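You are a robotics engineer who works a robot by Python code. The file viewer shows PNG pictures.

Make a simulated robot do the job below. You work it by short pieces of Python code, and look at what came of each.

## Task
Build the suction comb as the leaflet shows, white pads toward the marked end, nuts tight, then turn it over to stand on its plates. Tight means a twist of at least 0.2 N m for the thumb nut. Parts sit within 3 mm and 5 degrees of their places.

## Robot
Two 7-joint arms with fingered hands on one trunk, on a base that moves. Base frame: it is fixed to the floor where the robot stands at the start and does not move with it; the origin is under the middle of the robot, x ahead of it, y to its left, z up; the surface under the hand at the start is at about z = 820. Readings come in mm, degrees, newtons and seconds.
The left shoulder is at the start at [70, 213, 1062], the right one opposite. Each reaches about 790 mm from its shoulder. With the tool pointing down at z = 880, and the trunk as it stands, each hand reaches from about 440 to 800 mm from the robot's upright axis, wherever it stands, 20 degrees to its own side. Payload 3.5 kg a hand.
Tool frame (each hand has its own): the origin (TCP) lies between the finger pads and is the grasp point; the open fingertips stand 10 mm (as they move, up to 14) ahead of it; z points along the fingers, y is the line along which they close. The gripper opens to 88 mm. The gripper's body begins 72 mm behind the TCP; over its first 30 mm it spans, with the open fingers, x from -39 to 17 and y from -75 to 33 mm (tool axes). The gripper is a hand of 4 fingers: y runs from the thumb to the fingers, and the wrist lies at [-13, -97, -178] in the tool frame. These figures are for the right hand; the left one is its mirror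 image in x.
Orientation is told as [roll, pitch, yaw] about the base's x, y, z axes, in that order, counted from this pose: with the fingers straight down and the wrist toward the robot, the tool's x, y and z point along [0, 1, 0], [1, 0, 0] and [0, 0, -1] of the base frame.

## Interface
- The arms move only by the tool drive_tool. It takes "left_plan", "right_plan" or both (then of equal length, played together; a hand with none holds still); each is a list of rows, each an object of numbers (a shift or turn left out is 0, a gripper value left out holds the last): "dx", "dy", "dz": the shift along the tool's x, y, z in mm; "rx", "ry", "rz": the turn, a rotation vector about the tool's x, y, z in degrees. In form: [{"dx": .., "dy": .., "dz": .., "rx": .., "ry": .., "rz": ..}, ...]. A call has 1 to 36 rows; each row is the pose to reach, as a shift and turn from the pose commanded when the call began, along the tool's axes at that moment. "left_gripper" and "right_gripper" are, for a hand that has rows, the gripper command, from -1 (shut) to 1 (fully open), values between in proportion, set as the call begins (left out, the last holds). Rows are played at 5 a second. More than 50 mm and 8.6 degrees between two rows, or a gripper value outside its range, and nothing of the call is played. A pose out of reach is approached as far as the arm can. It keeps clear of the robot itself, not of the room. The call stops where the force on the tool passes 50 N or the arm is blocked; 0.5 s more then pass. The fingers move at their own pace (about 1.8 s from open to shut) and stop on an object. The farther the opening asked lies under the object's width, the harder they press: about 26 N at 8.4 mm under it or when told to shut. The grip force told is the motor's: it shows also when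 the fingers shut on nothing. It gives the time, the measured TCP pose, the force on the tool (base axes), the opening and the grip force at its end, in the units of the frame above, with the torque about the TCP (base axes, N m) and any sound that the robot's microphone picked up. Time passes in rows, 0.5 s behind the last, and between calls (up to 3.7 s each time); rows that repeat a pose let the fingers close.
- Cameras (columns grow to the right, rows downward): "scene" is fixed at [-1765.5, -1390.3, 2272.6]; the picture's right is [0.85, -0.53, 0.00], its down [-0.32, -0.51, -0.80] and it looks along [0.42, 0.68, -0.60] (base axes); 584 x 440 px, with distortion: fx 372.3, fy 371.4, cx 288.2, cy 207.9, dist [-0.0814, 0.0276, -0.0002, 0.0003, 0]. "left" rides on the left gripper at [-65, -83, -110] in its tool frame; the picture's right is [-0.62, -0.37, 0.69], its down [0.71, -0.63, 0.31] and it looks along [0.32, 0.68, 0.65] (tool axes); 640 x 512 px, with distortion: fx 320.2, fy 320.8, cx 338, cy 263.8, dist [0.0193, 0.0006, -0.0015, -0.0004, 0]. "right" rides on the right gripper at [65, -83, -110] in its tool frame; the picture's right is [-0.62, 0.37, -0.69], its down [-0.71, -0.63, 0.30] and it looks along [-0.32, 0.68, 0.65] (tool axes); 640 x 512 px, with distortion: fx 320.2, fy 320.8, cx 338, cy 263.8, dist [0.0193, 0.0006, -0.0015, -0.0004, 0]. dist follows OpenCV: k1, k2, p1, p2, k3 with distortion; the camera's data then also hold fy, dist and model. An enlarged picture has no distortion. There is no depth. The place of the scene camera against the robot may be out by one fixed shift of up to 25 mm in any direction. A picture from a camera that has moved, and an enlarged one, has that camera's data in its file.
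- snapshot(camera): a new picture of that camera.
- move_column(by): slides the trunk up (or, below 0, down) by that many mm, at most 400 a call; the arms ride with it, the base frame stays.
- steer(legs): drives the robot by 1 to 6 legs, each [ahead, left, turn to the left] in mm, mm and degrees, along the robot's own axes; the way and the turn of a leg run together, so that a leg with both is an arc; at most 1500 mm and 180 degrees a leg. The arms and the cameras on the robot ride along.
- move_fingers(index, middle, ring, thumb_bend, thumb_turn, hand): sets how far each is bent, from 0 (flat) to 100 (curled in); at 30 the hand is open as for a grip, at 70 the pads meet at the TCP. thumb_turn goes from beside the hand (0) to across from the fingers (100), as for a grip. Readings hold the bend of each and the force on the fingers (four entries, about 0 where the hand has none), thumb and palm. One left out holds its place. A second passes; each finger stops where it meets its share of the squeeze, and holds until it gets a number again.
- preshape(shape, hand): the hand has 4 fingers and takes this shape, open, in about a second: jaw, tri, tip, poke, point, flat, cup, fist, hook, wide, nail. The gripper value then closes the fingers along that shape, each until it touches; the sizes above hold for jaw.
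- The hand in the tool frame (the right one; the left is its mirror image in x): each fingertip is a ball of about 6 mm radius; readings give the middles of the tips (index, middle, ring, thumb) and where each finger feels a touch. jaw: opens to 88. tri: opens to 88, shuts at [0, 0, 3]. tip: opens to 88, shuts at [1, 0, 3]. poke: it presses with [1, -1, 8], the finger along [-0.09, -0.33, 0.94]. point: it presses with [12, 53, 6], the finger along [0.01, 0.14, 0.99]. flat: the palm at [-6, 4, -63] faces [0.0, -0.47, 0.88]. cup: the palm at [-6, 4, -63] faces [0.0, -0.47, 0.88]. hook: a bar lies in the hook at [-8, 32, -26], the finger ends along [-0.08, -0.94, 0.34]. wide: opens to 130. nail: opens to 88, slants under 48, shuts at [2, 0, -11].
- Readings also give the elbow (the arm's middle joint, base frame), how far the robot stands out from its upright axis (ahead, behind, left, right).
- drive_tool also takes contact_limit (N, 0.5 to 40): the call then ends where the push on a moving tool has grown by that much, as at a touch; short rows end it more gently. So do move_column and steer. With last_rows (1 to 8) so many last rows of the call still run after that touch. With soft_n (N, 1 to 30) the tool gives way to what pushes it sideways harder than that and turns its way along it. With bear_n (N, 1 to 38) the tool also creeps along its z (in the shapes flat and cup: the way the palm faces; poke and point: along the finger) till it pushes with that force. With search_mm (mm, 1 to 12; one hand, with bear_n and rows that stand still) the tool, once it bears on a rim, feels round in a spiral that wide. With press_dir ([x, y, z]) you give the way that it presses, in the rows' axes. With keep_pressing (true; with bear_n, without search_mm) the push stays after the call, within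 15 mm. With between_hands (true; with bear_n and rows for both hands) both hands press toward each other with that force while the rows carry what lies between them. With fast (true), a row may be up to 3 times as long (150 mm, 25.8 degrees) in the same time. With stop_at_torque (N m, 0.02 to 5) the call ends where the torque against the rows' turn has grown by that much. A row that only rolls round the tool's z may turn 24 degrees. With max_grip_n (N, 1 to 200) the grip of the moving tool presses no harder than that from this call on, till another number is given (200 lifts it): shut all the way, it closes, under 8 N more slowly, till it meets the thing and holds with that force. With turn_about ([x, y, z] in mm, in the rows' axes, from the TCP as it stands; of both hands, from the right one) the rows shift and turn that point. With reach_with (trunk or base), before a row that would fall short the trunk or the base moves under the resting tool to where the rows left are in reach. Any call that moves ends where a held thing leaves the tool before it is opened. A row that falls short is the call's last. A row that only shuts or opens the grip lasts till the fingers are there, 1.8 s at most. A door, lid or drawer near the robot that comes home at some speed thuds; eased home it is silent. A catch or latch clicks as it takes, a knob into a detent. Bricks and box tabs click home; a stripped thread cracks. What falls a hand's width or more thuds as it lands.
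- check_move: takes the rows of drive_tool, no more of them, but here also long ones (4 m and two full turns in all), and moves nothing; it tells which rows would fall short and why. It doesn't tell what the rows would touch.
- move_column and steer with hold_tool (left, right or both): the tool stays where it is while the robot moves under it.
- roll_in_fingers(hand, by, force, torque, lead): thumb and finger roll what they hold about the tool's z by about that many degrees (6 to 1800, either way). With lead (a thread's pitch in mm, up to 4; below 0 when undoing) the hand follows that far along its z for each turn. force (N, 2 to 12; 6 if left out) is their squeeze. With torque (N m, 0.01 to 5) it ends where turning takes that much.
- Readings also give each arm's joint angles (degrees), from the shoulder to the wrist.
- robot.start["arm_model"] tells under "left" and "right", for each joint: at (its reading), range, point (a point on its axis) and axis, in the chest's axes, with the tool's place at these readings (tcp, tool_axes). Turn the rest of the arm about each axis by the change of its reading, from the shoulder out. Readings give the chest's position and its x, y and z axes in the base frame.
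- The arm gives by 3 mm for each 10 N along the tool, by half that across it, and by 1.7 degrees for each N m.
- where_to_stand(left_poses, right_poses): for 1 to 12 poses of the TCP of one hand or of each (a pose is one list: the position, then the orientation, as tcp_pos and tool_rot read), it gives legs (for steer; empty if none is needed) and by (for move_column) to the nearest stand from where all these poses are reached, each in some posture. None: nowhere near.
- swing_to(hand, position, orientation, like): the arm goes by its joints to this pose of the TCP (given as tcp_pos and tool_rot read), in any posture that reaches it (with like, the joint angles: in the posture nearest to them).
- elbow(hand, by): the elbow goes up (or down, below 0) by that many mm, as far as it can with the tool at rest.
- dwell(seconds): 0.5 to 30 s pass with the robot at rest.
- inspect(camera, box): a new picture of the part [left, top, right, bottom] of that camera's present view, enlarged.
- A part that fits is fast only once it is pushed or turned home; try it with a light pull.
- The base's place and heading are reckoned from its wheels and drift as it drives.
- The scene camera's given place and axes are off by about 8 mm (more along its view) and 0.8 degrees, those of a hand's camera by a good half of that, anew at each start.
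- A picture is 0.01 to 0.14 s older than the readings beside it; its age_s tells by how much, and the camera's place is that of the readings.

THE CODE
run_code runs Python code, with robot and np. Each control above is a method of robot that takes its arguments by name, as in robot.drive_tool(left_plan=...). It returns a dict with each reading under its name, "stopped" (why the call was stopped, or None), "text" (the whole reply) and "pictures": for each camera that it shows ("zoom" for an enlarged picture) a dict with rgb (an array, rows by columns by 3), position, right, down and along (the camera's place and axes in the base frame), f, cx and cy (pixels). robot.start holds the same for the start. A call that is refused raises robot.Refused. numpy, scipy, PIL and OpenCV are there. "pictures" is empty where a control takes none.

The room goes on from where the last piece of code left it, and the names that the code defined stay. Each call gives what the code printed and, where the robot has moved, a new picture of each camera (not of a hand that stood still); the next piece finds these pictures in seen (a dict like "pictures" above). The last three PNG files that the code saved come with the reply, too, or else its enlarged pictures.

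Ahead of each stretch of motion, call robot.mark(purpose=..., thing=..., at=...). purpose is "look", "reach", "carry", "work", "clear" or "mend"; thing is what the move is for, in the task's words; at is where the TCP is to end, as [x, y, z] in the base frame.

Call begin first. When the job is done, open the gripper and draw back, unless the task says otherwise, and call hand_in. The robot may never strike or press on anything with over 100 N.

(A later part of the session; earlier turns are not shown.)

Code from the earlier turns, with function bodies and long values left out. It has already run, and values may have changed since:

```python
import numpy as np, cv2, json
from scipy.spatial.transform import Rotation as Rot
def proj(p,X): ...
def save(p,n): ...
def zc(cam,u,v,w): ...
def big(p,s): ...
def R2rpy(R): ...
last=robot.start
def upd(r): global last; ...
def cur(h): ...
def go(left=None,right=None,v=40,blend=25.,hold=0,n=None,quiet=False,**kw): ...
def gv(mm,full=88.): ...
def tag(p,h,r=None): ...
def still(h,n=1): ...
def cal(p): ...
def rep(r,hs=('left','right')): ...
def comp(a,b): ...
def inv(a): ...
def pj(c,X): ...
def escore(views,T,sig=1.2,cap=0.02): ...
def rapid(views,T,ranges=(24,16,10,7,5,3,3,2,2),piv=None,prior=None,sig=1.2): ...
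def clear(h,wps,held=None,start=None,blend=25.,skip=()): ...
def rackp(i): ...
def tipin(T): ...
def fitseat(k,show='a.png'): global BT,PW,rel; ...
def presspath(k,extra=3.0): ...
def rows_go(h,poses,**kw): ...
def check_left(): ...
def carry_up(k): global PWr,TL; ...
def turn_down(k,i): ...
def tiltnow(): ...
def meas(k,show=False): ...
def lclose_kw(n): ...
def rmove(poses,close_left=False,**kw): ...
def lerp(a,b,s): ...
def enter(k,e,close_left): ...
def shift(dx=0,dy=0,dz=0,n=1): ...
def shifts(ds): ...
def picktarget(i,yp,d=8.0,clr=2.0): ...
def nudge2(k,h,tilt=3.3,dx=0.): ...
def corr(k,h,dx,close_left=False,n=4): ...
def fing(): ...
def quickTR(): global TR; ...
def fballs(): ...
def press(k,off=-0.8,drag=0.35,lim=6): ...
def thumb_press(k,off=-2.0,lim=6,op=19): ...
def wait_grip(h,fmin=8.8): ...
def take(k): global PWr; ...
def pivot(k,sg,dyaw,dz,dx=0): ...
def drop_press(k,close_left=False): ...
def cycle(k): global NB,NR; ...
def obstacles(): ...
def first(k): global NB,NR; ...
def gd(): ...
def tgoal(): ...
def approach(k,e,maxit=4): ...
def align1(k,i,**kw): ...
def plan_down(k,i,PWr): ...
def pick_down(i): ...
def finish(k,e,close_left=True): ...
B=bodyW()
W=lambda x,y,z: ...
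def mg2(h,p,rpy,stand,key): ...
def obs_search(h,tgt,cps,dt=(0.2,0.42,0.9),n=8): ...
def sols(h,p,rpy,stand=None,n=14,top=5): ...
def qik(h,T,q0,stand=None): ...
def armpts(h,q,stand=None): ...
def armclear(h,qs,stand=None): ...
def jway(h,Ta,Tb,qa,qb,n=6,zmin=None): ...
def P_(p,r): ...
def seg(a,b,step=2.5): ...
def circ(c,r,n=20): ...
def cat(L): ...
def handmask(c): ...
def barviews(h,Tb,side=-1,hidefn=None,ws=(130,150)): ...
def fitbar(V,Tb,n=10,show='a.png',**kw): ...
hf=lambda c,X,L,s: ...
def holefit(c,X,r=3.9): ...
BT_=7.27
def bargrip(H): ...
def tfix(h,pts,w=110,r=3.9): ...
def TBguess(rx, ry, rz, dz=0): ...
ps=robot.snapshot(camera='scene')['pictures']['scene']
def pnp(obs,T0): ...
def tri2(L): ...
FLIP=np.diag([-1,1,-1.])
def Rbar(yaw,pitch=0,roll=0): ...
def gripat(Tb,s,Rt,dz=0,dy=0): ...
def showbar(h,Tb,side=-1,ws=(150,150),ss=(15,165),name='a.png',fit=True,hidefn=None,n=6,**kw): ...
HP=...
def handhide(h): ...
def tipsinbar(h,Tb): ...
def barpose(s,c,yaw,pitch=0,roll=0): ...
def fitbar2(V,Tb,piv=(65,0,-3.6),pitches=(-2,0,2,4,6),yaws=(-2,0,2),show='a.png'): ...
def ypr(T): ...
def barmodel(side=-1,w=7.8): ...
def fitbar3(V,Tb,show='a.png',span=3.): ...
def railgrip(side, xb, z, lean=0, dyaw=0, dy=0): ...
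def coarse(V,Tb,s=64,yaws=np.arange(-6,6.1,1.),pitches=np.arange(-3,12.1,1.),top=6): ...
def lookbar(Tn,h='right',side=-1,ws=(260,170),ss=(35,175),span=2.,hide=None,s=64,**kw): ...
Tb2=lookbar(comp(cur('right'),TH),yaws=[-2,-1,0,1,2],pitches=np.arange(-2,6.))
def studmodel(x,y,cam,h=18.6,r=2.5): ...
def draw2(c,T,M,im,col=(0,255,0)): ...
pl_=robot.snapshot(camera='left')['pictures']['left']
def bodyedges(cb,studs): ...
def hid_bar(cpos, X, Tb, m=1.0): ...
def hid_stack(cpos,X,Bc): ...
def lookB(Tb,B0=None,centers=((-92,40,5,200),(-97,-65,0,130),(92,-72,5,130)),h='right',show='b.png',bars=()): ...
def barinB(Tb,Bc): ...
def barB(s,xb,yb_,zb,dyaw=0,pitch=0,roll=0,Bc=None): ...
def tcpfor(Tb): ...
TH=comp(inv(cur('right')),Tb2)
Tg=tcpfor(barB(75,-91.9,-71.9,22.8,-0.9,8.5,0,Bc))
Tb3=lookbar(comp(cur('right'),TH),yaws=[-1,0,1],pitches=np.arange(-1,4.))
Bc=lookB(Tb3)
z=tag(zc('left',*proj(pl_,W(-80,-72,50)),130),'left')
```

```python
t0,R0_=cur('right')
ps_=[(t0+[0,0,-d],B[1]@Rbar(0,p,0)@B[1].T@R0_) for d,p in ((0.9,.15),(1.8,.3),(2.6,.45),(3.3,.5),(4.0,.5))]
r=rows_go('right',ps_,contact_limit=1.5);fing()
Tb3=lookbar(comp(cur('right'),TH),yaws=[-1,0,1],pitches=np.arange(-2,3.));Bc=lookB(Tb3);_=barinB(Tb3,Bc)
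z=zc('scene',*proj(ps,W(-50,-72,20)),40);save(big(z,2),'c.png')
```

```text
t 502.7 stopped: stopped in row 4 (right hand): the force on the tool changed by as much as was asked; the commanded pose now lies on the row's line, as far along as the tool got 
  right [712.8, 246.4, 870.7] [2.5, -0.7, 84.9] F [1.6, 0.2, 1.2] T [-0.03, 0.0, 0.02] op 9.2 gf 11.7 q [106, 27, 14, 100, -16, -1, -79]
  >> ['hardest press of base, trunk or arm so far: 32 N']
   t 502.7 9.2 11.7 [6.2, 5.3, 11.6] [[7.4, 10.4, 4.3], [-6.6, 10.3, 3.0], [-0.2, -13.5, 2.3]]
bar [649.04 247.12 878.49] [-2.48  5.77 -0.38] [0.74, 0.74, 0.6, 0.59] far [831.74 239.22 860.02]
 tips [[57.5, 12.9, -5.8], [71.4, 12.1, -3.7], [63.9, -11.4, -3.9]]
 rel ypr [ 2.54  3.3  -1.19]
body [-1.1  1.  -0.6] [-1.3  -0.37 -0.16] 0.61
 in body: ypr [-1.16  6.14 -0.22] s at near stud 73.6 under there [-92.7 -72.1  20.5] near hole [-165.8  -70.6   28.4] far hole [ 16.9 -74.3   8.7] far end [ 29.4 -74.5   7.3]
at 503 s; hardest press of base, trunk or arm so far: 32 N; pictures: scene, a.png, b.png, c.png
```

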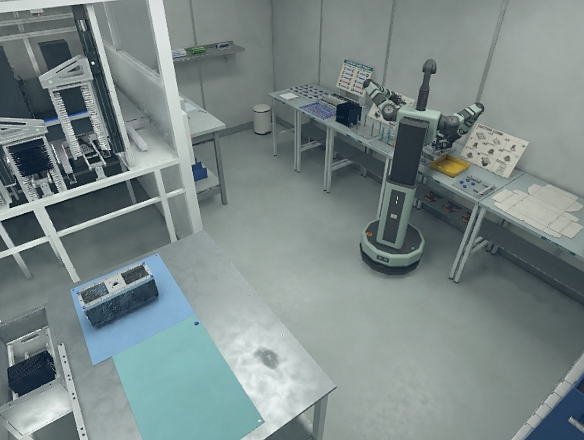

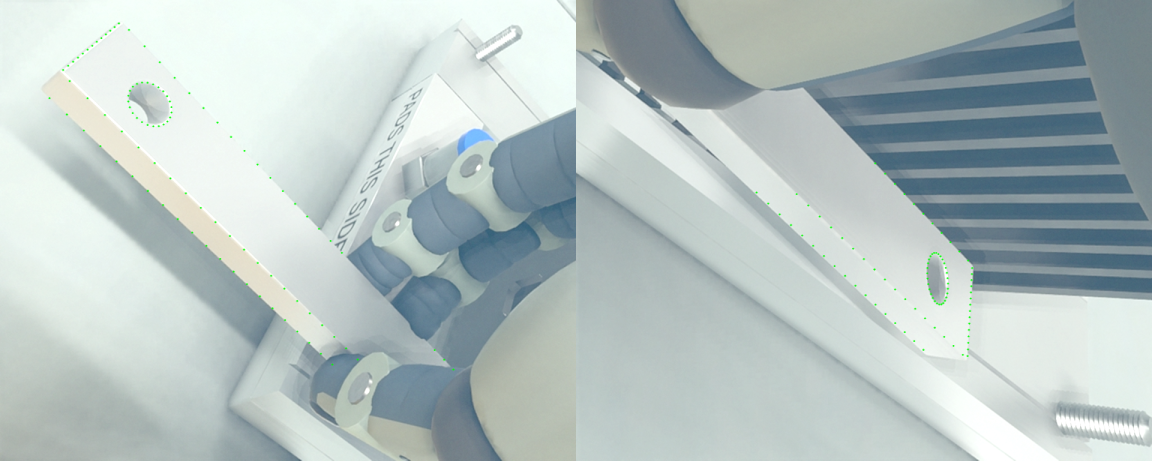

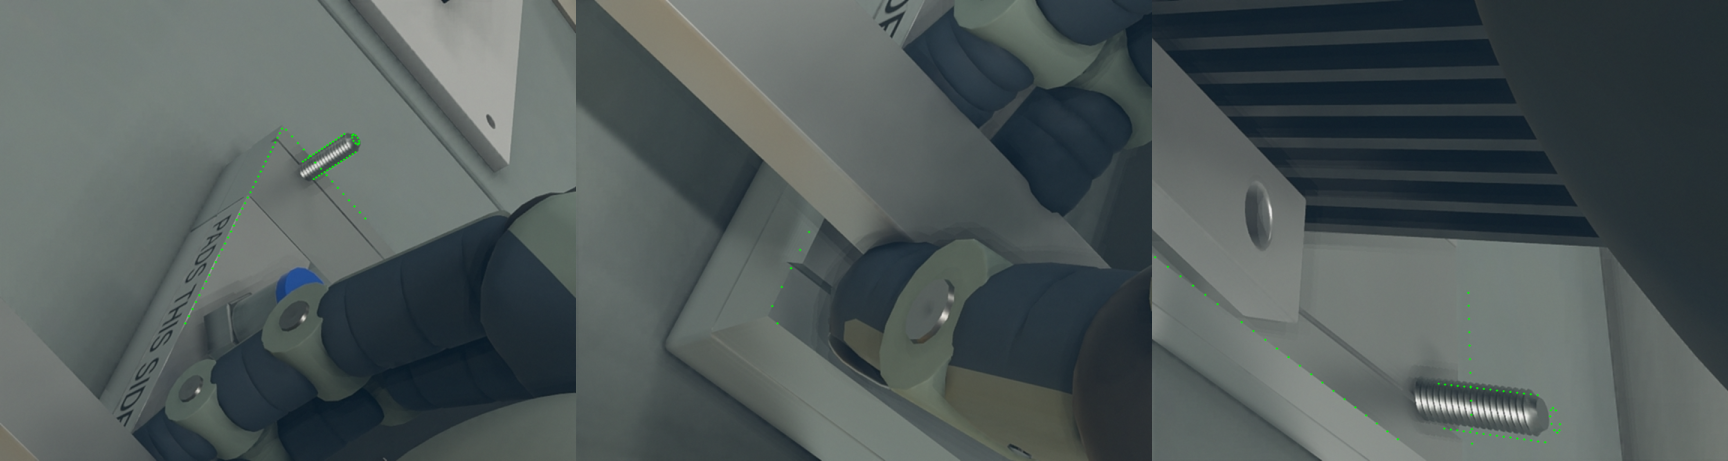

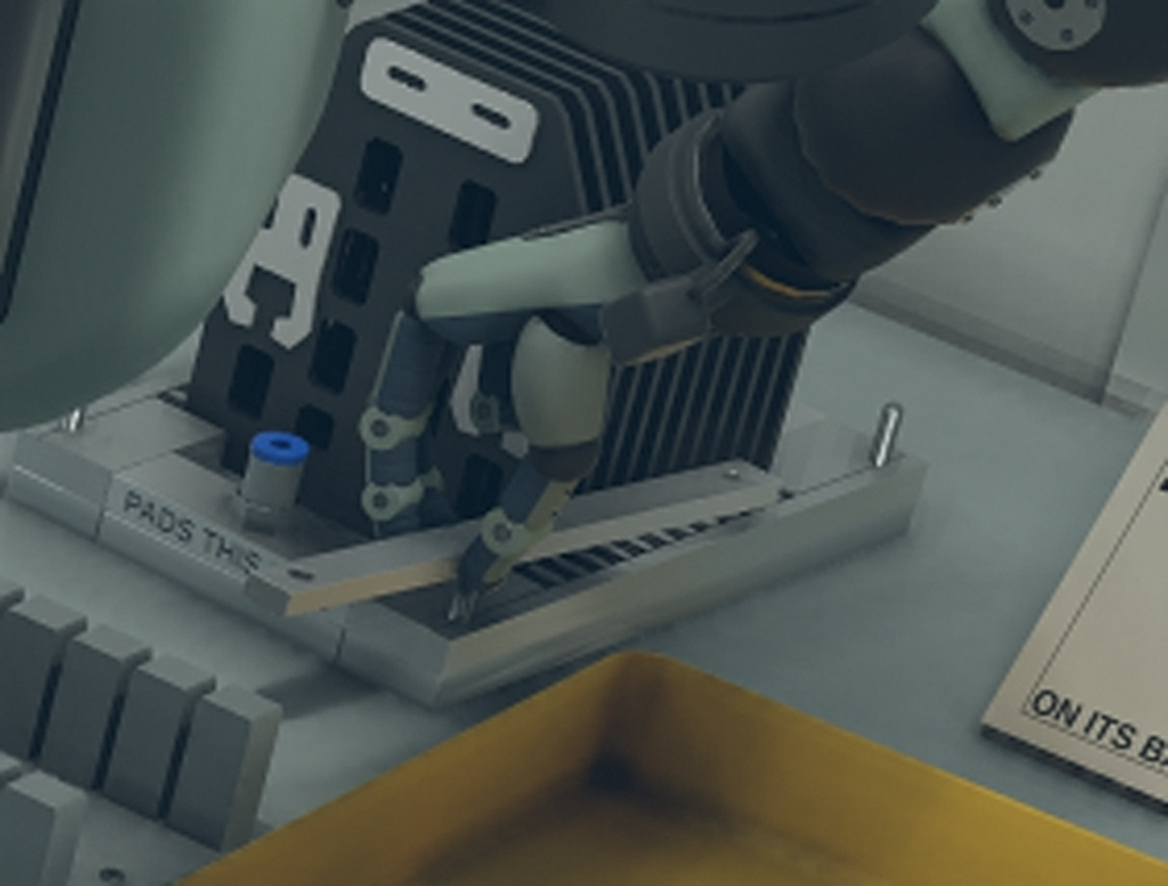

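```python
r=upd(robot.drive_tool(**still('right',3),right_gripper=gv(21)));rep(r,['right']);fing()
Tn=barB(74,-91.9,-72,20,-1.1,9.3,0,Bc)
Tb4=lookbar(Tn,s=74,yaws=[-2,-1,0,1,2],pitches=np.arange(-2,3.));Bc=lookB(Tb4);_=barinB(Tb4,Bc)
z=zc('scene',*proj(ps,W(-50,-72,20)),40);save(big(z,2),'c.png')
```

```text
t 504.2 stopped: None 
  right [712.3, 244.5, 870.9] [2.8, -1.1, 85.0] F [0.6, 0.0, -0.2] T [0.0, 0.01, -0.02] op 21.1 gf 0.1 q [106, 27, 14, 100, -17, -1, -79]
  >> ['hardest press of base, trunk or arm so far: 32 N']
   t 504.2 21.1 0.1 [0.0, 0.0, 0.1] [[8.3, 16.7, 4.1], [-8.6, 17.2, 2.7], [0.0, -17.2, 1.7]]
bar [649.47 243.87 884.41] [-1.27  9.64 -0.46] [0.77, 0.75, 0.65, 0.65] far [830.63 239.85 853.62]
 tips [[57.5, 19.4, -7.2], [74.1, 18.7, -3.8], [63.3, -15.1, -5.1]]
 rel ypr [ 3.51  6.92 -1.75]
body [-1.5  0.6 -0.4] [-1.09 -0.35  0.26] 0.64
 in body: ypr [-0.23  9.99 -0.73] s at near stud 73.7 under there [-93.2 -72.9  21.8] near hole [-165.7  -72.6   34.6] far hole [ 15.3 -73.3   2.7] far end [ 27.7 -73.4   0.5]
at 504 s; hardest press of base, trunk or arm so far: 32 N; pictures: scene, right, a.png, b.png, c.png
```

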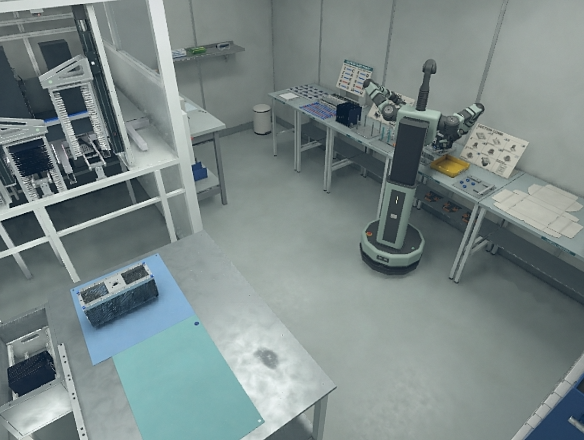

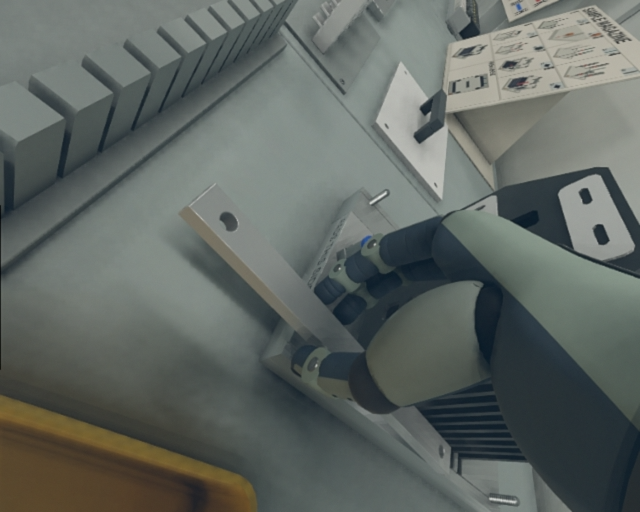

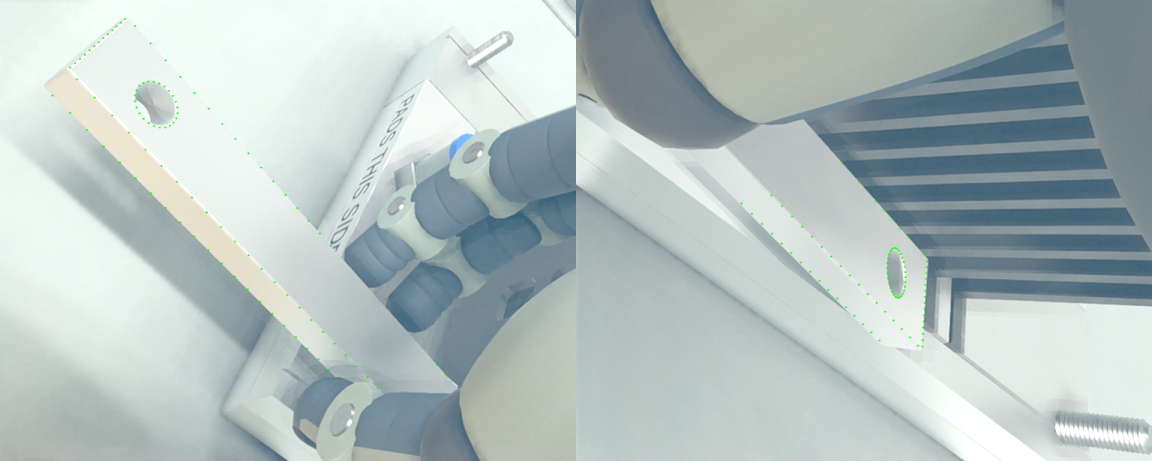

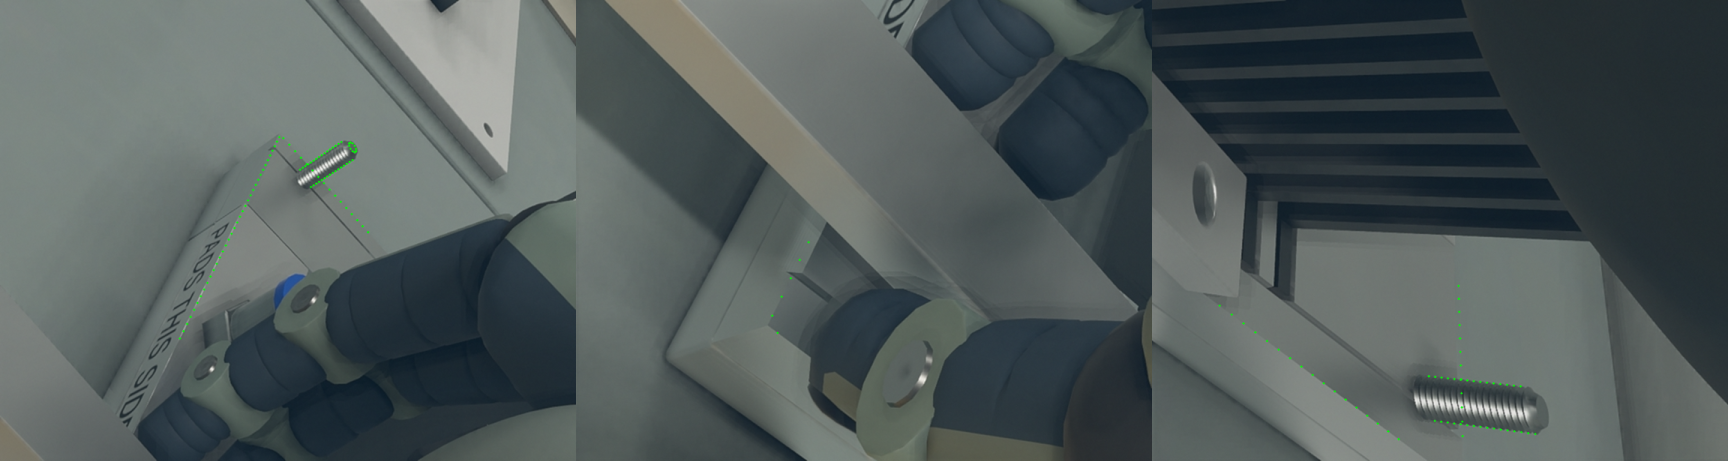

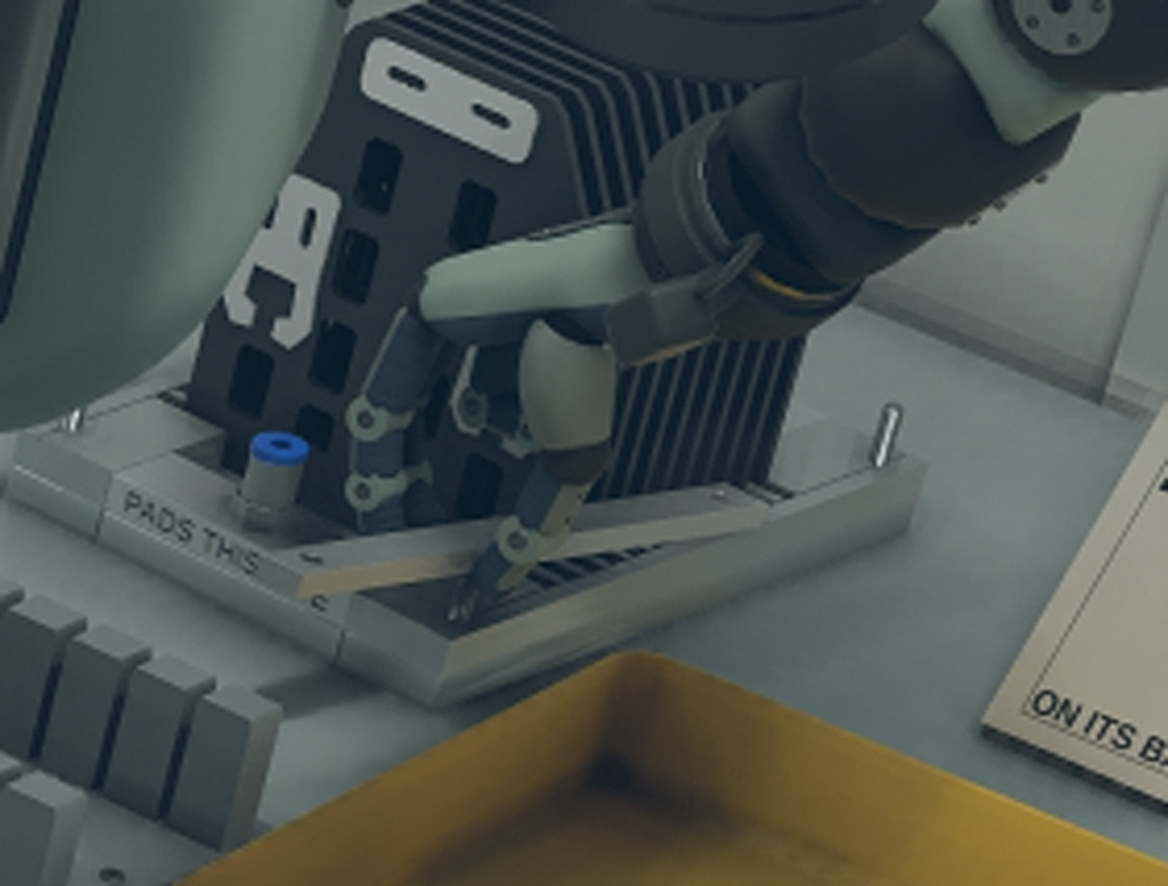

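```python
def THend(s=-1.5,pitch=3.,depth=-3.3,yaw=2.6,y0=0.):
    # bar pose in the tool: tool point (0,-1.3,3.6) lies at bar (s,y0,depth)
    Rm=FLIP@Rbar(yaw,pitch,0);return (np.array([0,-1.35,3.6])-Rm@[s,y0,depth],Rm)
def tipsfor(TH_,tips=((7.4,10.4,4.3),(-7.2,11,2.8),(-.2,-13.5,2.3))):
    T=inv(TH_);return [(T[0]+T[1]@np.array(t)).round(1).tolist() for t in tips]
print(tipsfor(THend()))
Tb4s=(Tb4[0],Tb4[1]@Rbar(0,0,0.6))
G2=comp(Tb4s,inv(THend(yaw=2.9)));print(G2[0],R2rpy(G2[1]),clear('right',[G2]))
robot.mark(purpose='reach',thing='bar',at=G2[0].tolist())
r=go(right=[G2],n=7,hold=1,right_gripper=gv(25));fing()
Tb5=lookbar(Tb4,s=0,ws=(130,170),ss=(10,175),yaws=[-1,0,1],pitches=[-1,0,1]);Bc=lookB(Tb5);_=barinB(Tb5,Bc)
```

```text
[[-8.3, 12.1, -4.4], [6.2, 12.0, -2.1], [-1.9, -12.1, -2.0]]
[647.95 245.25 884.98] [ 6.64  0.2  85.82] {('hand', 'tray'): (39, 0.0, 2), ('hand', 'body'): (-11, 0.0, 0), ('hand', 'table'): (39, 0.0, 0), ('hand', 'stack'): (7, 0.0, 5)}
t 505.9 stopped: None 
  right [650.5, 245.4, 885.6] [6.4, 0.6, 85.5] F [-0.1, 0.2, 0.1] T [-0.02, -0.02, 0.0] op 25.6 gf 0.1 q [110, 26, 14, 112, -14, 4, -77]
  >> ['hardest press of base, trunk or arm so far: 32 N']
   t 505.9 25.6 0.1 [0.1, 0.1, 0.0] [[8.0, 17.6, 2.8], [-8.0, 19.3, 3.2], [0.6, -18.6, 1.7]]
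bar [648.38 242.24 886.34] [-1.38  9.84 -1.85] [0.77, 0.77, 0.71, 0.71] far [829.42 237.88 854.93]
 tips [[-4.7, 21.3, -3.0], [11.4, 22.1, -2.4], [0.6, -15.3, -2.6]]
 rel ypr [ 3.18  3.42 -1.6 ]
body [-0.8 -0.9 -0.4] [-1.1  -0.09  0.17] 1.0
 in body: ypr [-0.31  9.93 -2.02] s at near stud 75.6 under there [-93.2 -73.4  22.6] near hole [-167.7  -73.    35.6] far hole [ 13.4 -73.9   3.9] far end [ 25.8 -74.    1.8]
at 506 s; hardest press of base, trunk or arm so far: 32 N; pictures: scene, right, a.png, b.png
```

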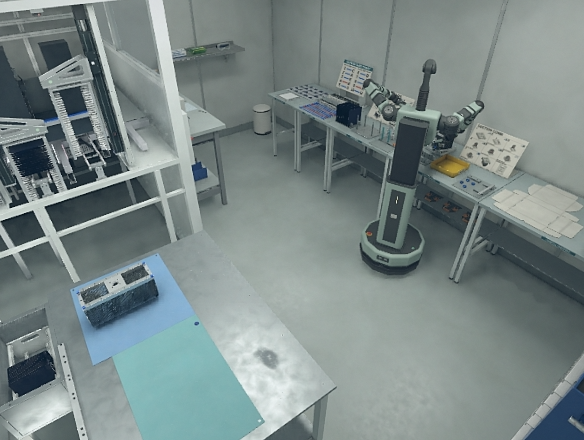

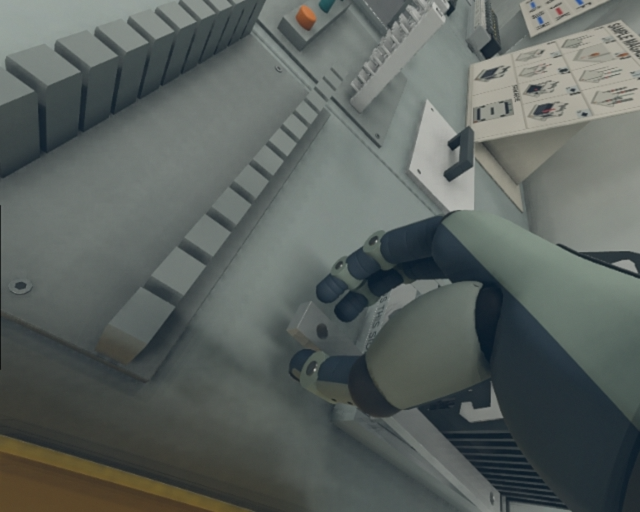

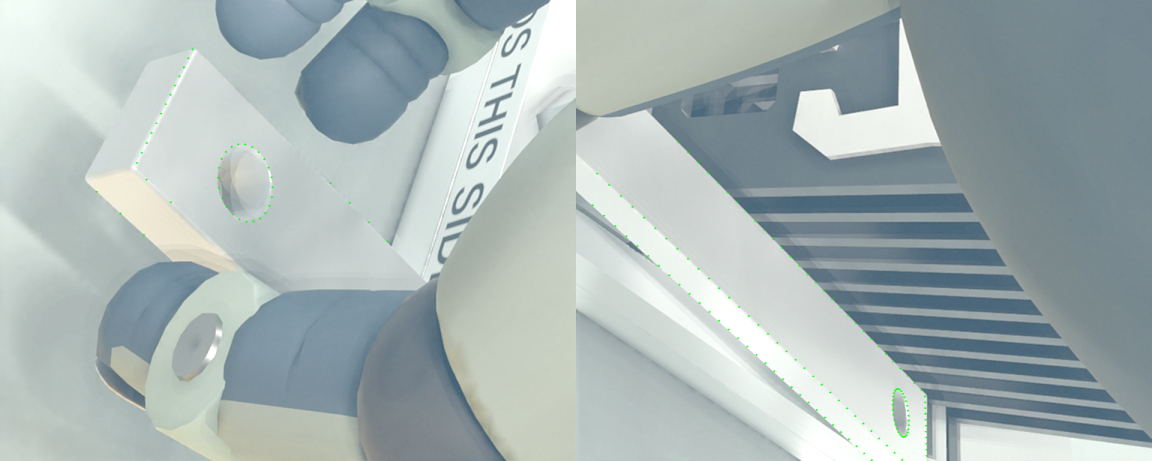

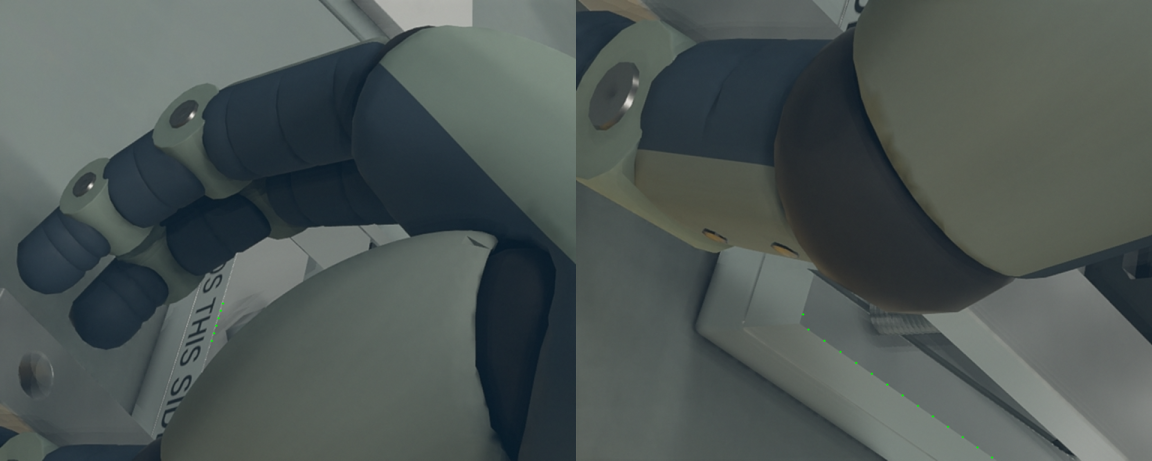

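```python
def fullbarmodel(w=7.8):
    return cat([barmodel(-1),seg((-12.6,-w,-BT_),(-12.6,w,-BT_),1.2),seg((-12.6,-w,0),(-12.6,-w,-BT_),1.),seg((196.4,-w,0),(196.4,-w,-BT_),1.)])
HP0=[p.copy() for p in HP['right']]
def views_end(Tb,h='right',specs=((0,108),(120,150),(185,108)),hide=None):
    M=fullbarmodel();X=Tb[0]+M[0]@Tb[1].T;p0=robot.snapshot(camera=h)['pictures'][h];V=[];hh=hide or handhide(h)
    for s,w in specs:
        u,v=proj(p0,Tb[0]+Tb[1]@[s,0,0]);c=cal(tag(big(zc(h,u,v,w),1.5),h));c={k:v_ for k,v_ in c.items() if not k.startswith('g')}
        uv=pj(c,X)[0];hid=(uv<8).any(1)|(uv[:,0]>c['rgb'].shape[1]-8)|(uv[:,1]>c['rgb'].shape[0]-8)|hh(c,X,None,None)
        if (~hid).sum()>4: V.append((c,(M[0][~hid],M[1][~hid])))
    return V
def showV(V,T,name='a.png',f=.6): save(cv2.resize(np.hstack([draw2(c,T,M,c['rgb'].copy()) for c,M in V]),None,fx=f,fy=f,interpolation=cv2.INTER_AREA),name)
V=views_end(Tb5)
for pr_ in ([.01,.01,.01,1e7,1e7,1e7],[.01,.01,.01,200,200,200]):
  for T0_ in (Tb4,(Tb5[0],Tb4[1])):
    T=rapid(V,T0_,ranges=(24,16,10,7,5,3,2,2),piv=np.zeros(3),prior=pr_);print(T[0],ypr(T),round(escore(V,T),2),tipsinbar('right',T))
showV(V,T)
```

```text
[648.59 242.4  885.93] [-1.45  9.75 -0.6 ] 0.75 [[-5.0, 21.1, -3.1], [11.1, 21.9, -2.5], [0.4, -15.5, -1.9]]
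[648.59 242.41 885.92] [-1.45  9.75 -0.57] 0.75 [[-5.0, 21.1, -3.1], [11.1, 21.9, -2.5], [0.4, -15.5, -1.9]]
[648.53 242.33 886.11] [-1.4   9.78 -1.78] 0.78 [[-4.9, 21.2, -2.8], [11.2, 22.0, -2.2], [0.4, -15.4, -2.4]]
[648.54 242.35 886.07] [-1.4   9.78 -1.77] 0.78 [[-4.9, 21.2, -2.8], [11.2, 22.0, -2.2], [0.4, -15.4, -2.3]]
at 506 s; hardest press of base, trunk or arm so far: 32 N; pictures: a.png
```

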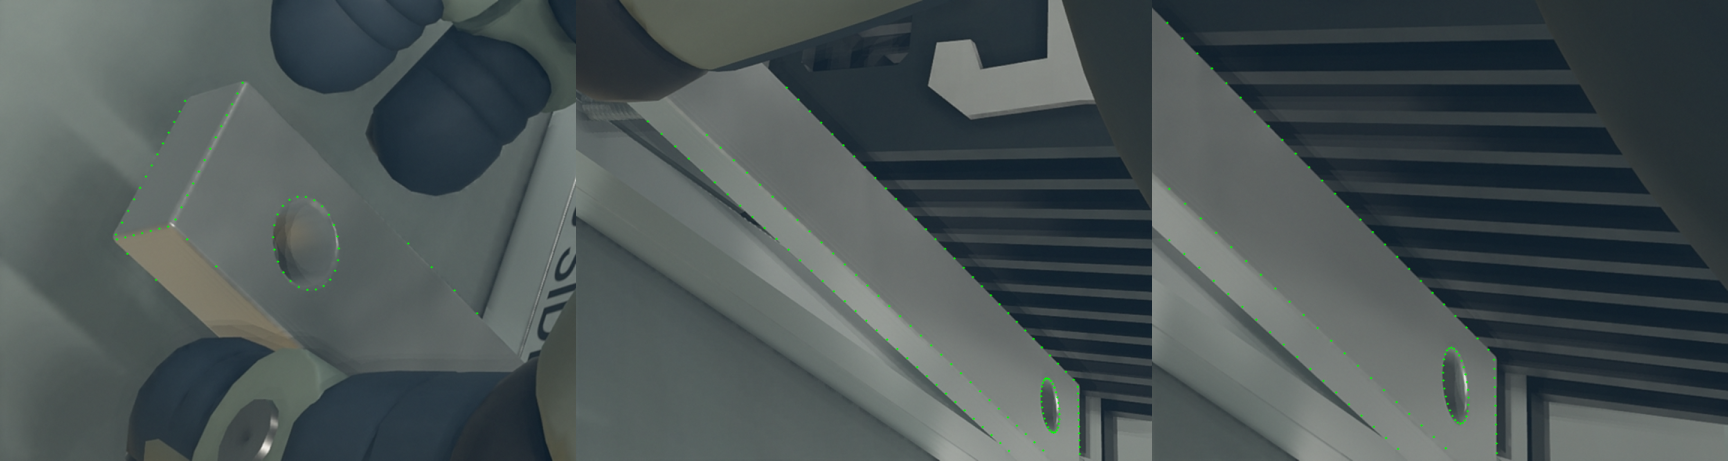

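```python
Tb5=T
t0,R0_=cur('right');d=Tb5[1]@np.array([-3.8,-1.7,-0.2])
r=rows_go('right',[(t0+d*k,R0_) for k in (0.3,0.7,1,1)])
def lookend(Tn,search=False,name='a.png',specs=((0,108),(120,150),(185,108))):
    V=views_end(Tn,specs=specs)
    if search: Tn=coarse(V,Tn,0,yaws=np.arange(-3,3.1,.5),pitches=np.arange(-5,5.1,.5),top=5);V=views_end(Tn,specs=specs)
    T,sc=fitbar3(V,Tn,show=None,span=1.5);showV(V,T,name)
    Th=comp(inv(cur('right')),T);print('bar',T[0],ypr(T),sc,'tips',tipsinbar('right',T),'rel',Rot.from_matrix(FLIP@Th[1]).as_euler('ZYX',degrees=True).round(2));return T
Tb6=lookend(Tb5)
```

```text
t 506.8 stopped: None 
  right [645.7, 244.7, 885.3] [6.5, 0.6, 85.5] F [0.1, -0.3, -0.1] T [0.0, -0.01, 0.02] op 25.6 gf 0.2 q [110, 26, 14, 113, -15, 5, -77]
  >> ['hardest press of base, trunk or arm so far: 32 N']
bar [647.06 242.35 887.84] [-1.17 10.13 -2.28] [0.75, 0.66, 0.64, 0.63] tips [[-7.7, 20.6, -5.2], [8.4, 21.3, -4.6], [-2.5, -16.0, -5.1]] rel [ 3.39  3.6  -2.07]
at 507 s; hardest press of base, trunk or arm so far: 32 N; pictures: scene, right, a.png
```

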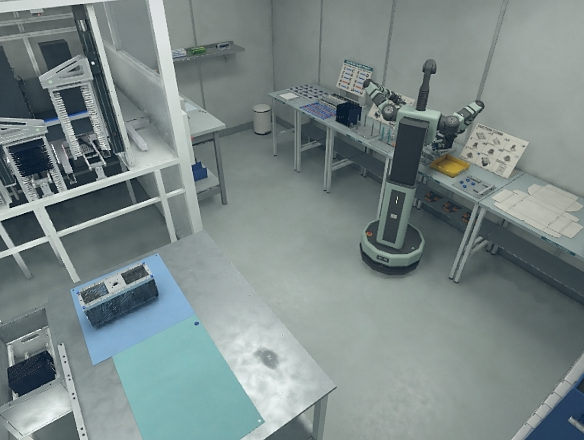

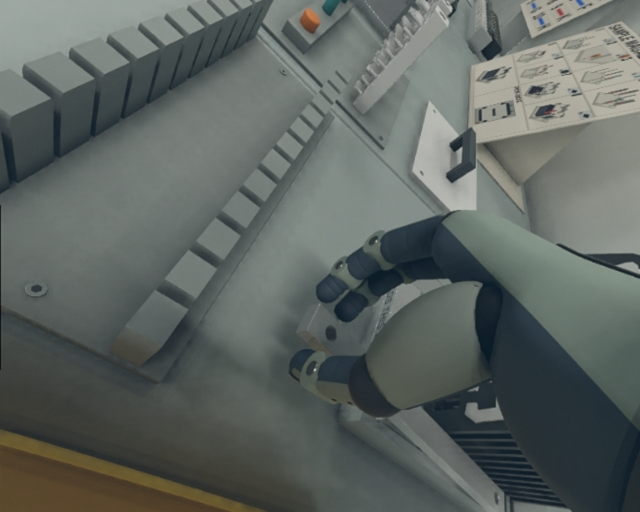

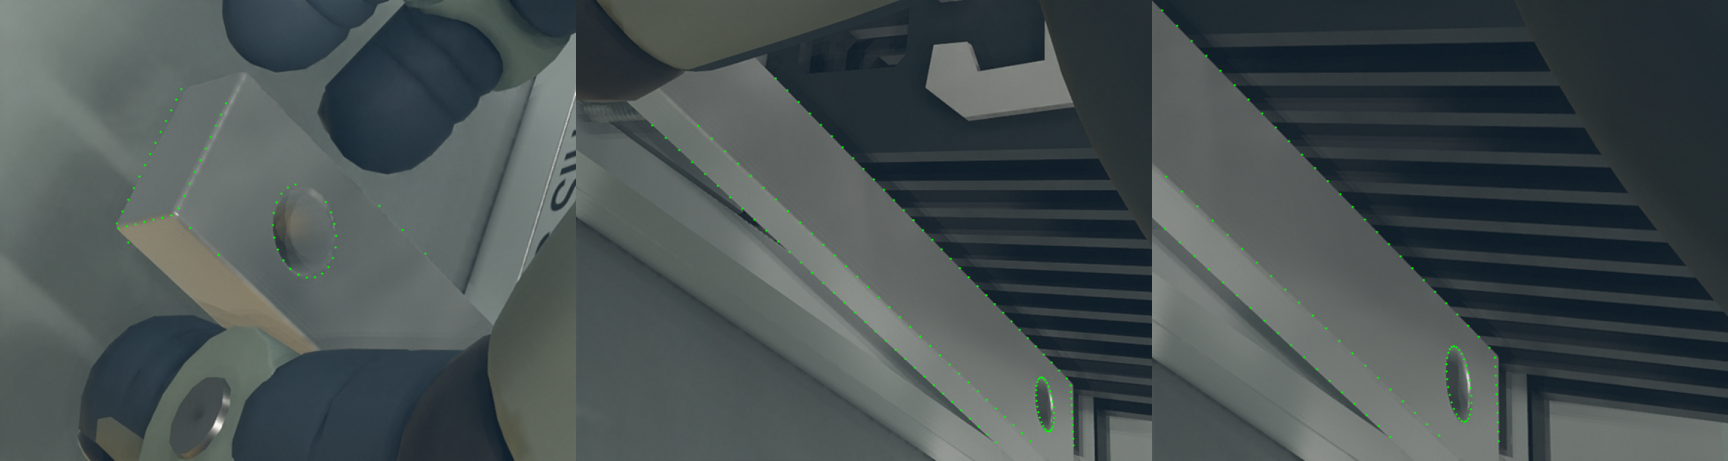

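```python
for T0_ in (Tb5,):
    V=views_end(T0_);T=rapid(V,T0_,ranges=(24,16,10,7,5,3,2,2),piv=np.zeros(3),prior=[.01,.01,.01,1e7,1e7,1e7]);print(T[0],ypr(T),round(escore(V,T),2),tipsinbar('right',T))
showV(V,T)
z=tag(zc('left',*proj(pl_,W(-160,-72,40)),108),'left');save(big(z,2),'b.png')
z=zc('scene',*proj(ps,W(-130,-72,20)),30);save(big(z,2),'c.png')
```

```text
[647.82 243.23 886.43] [-1.37  9.85 -1.74] 0.74 [[-8.8, 19.6, -4.2], [7.3, 20.4, -3.6], [-3.5, -17.0, -3.7]]
at 507 s; hardest press of base, trunk or arm so far: 32 N; pictures: a.png, b.png, c.png
```

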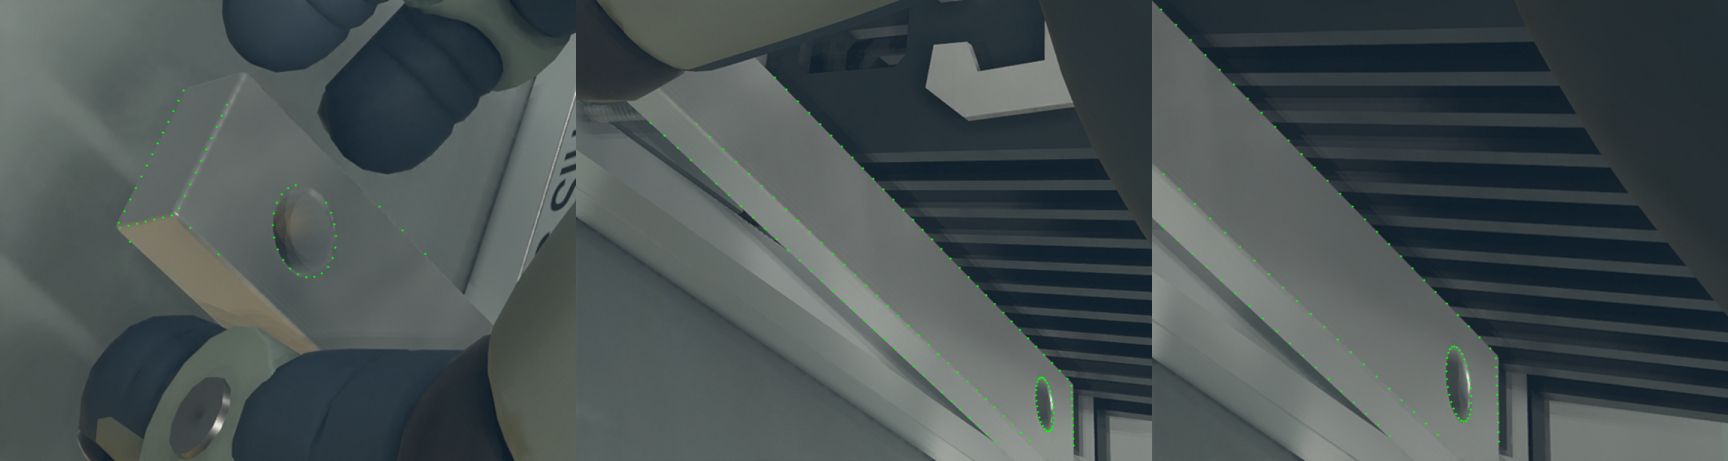

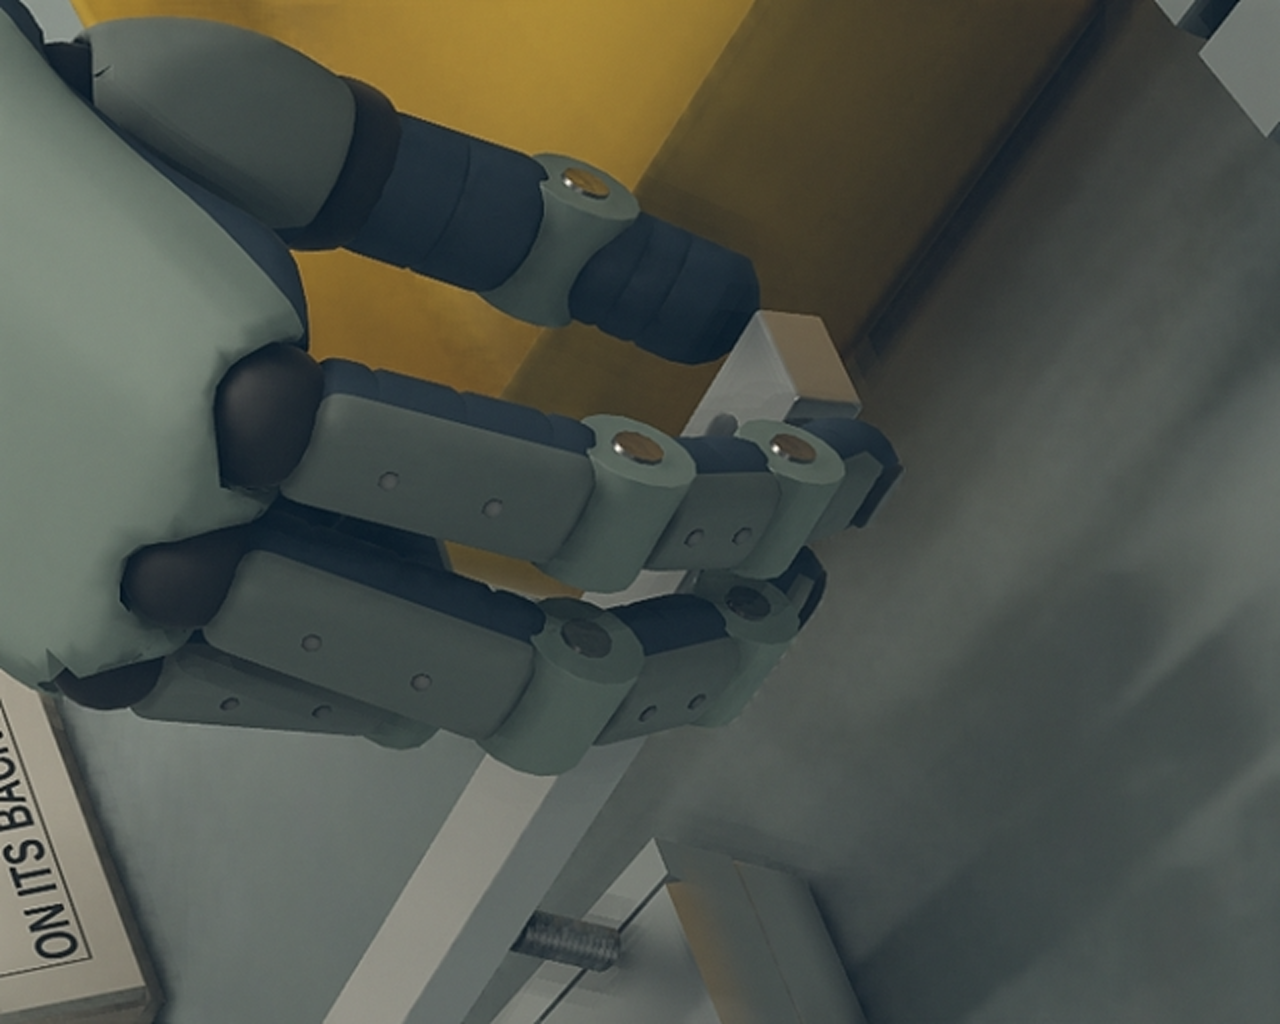

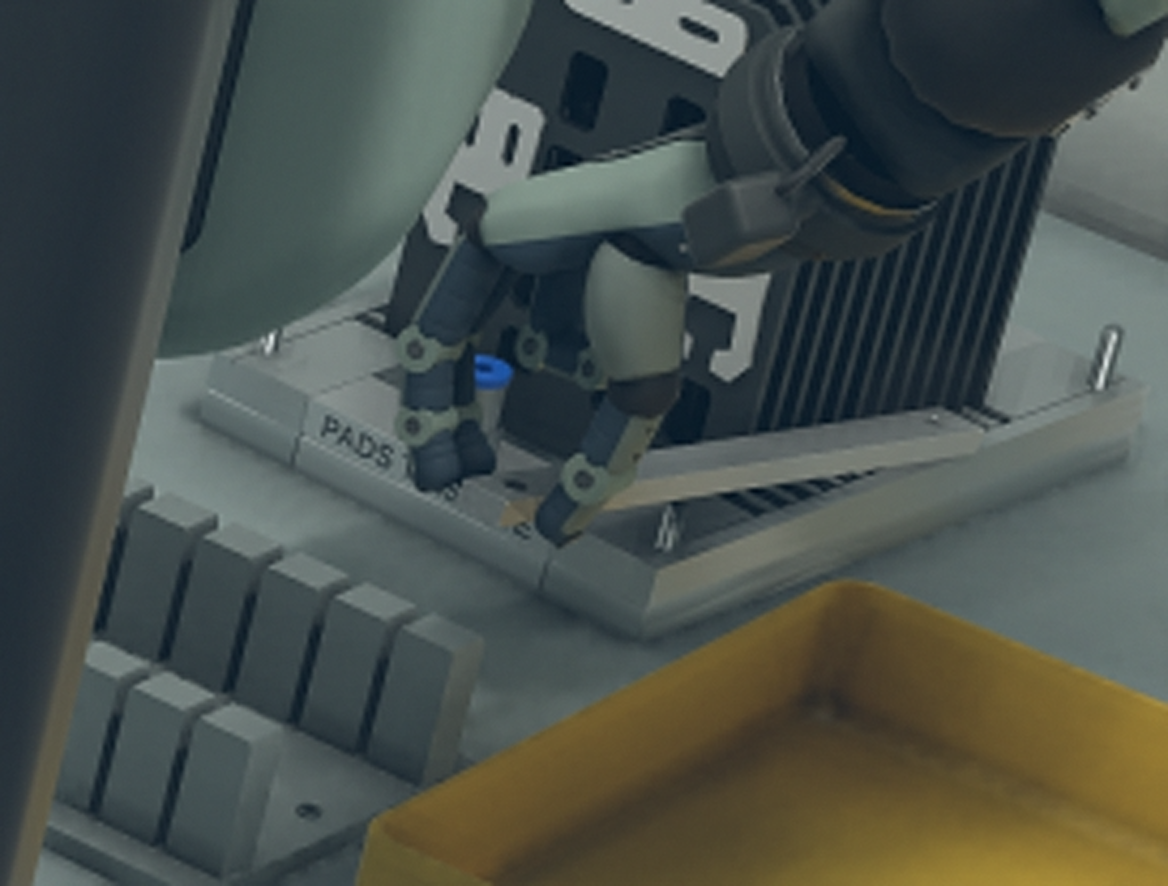

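```python
Tb6=T
r=upd(robot.drive_tool(right_plan=[dict(dz=-0.8),dict(dz=-0.9),dict(dz=-0.9)],right_gripper=-1,max_grip_n=12));fing()
wait_grip('right',10)
upd(robot.move_fingers(hand='right',ring=100));fing();rep(last,['right'])
Tb7=lookend(Tb6,search=True);_=barinB(Tb7,B)
```

```text
t 508.3 11.7 12.1 [0.0, 0.0, 0.1] [[7.5, 6.9, 1.2], [-7.0, 4.3, 0.3], [1.3, 0.2, -1.5]]
Traceback (most recent call last):
  File "code228", line 3, in <module>
    wait_grip('right',10)
    ~~~~~~~~~^^^^^^^^^^^^
  File "code150", line 6, in wait_grip
    raise RuntimeError('grip weak %s'%f)
RuntimeError: grip weak [0.1, 0.0, 0.1, 0.0, 0.0, 0.0]
at 511 s; hardest press of base, trunk or arm so far: 32 N; pictures: scene, right
```

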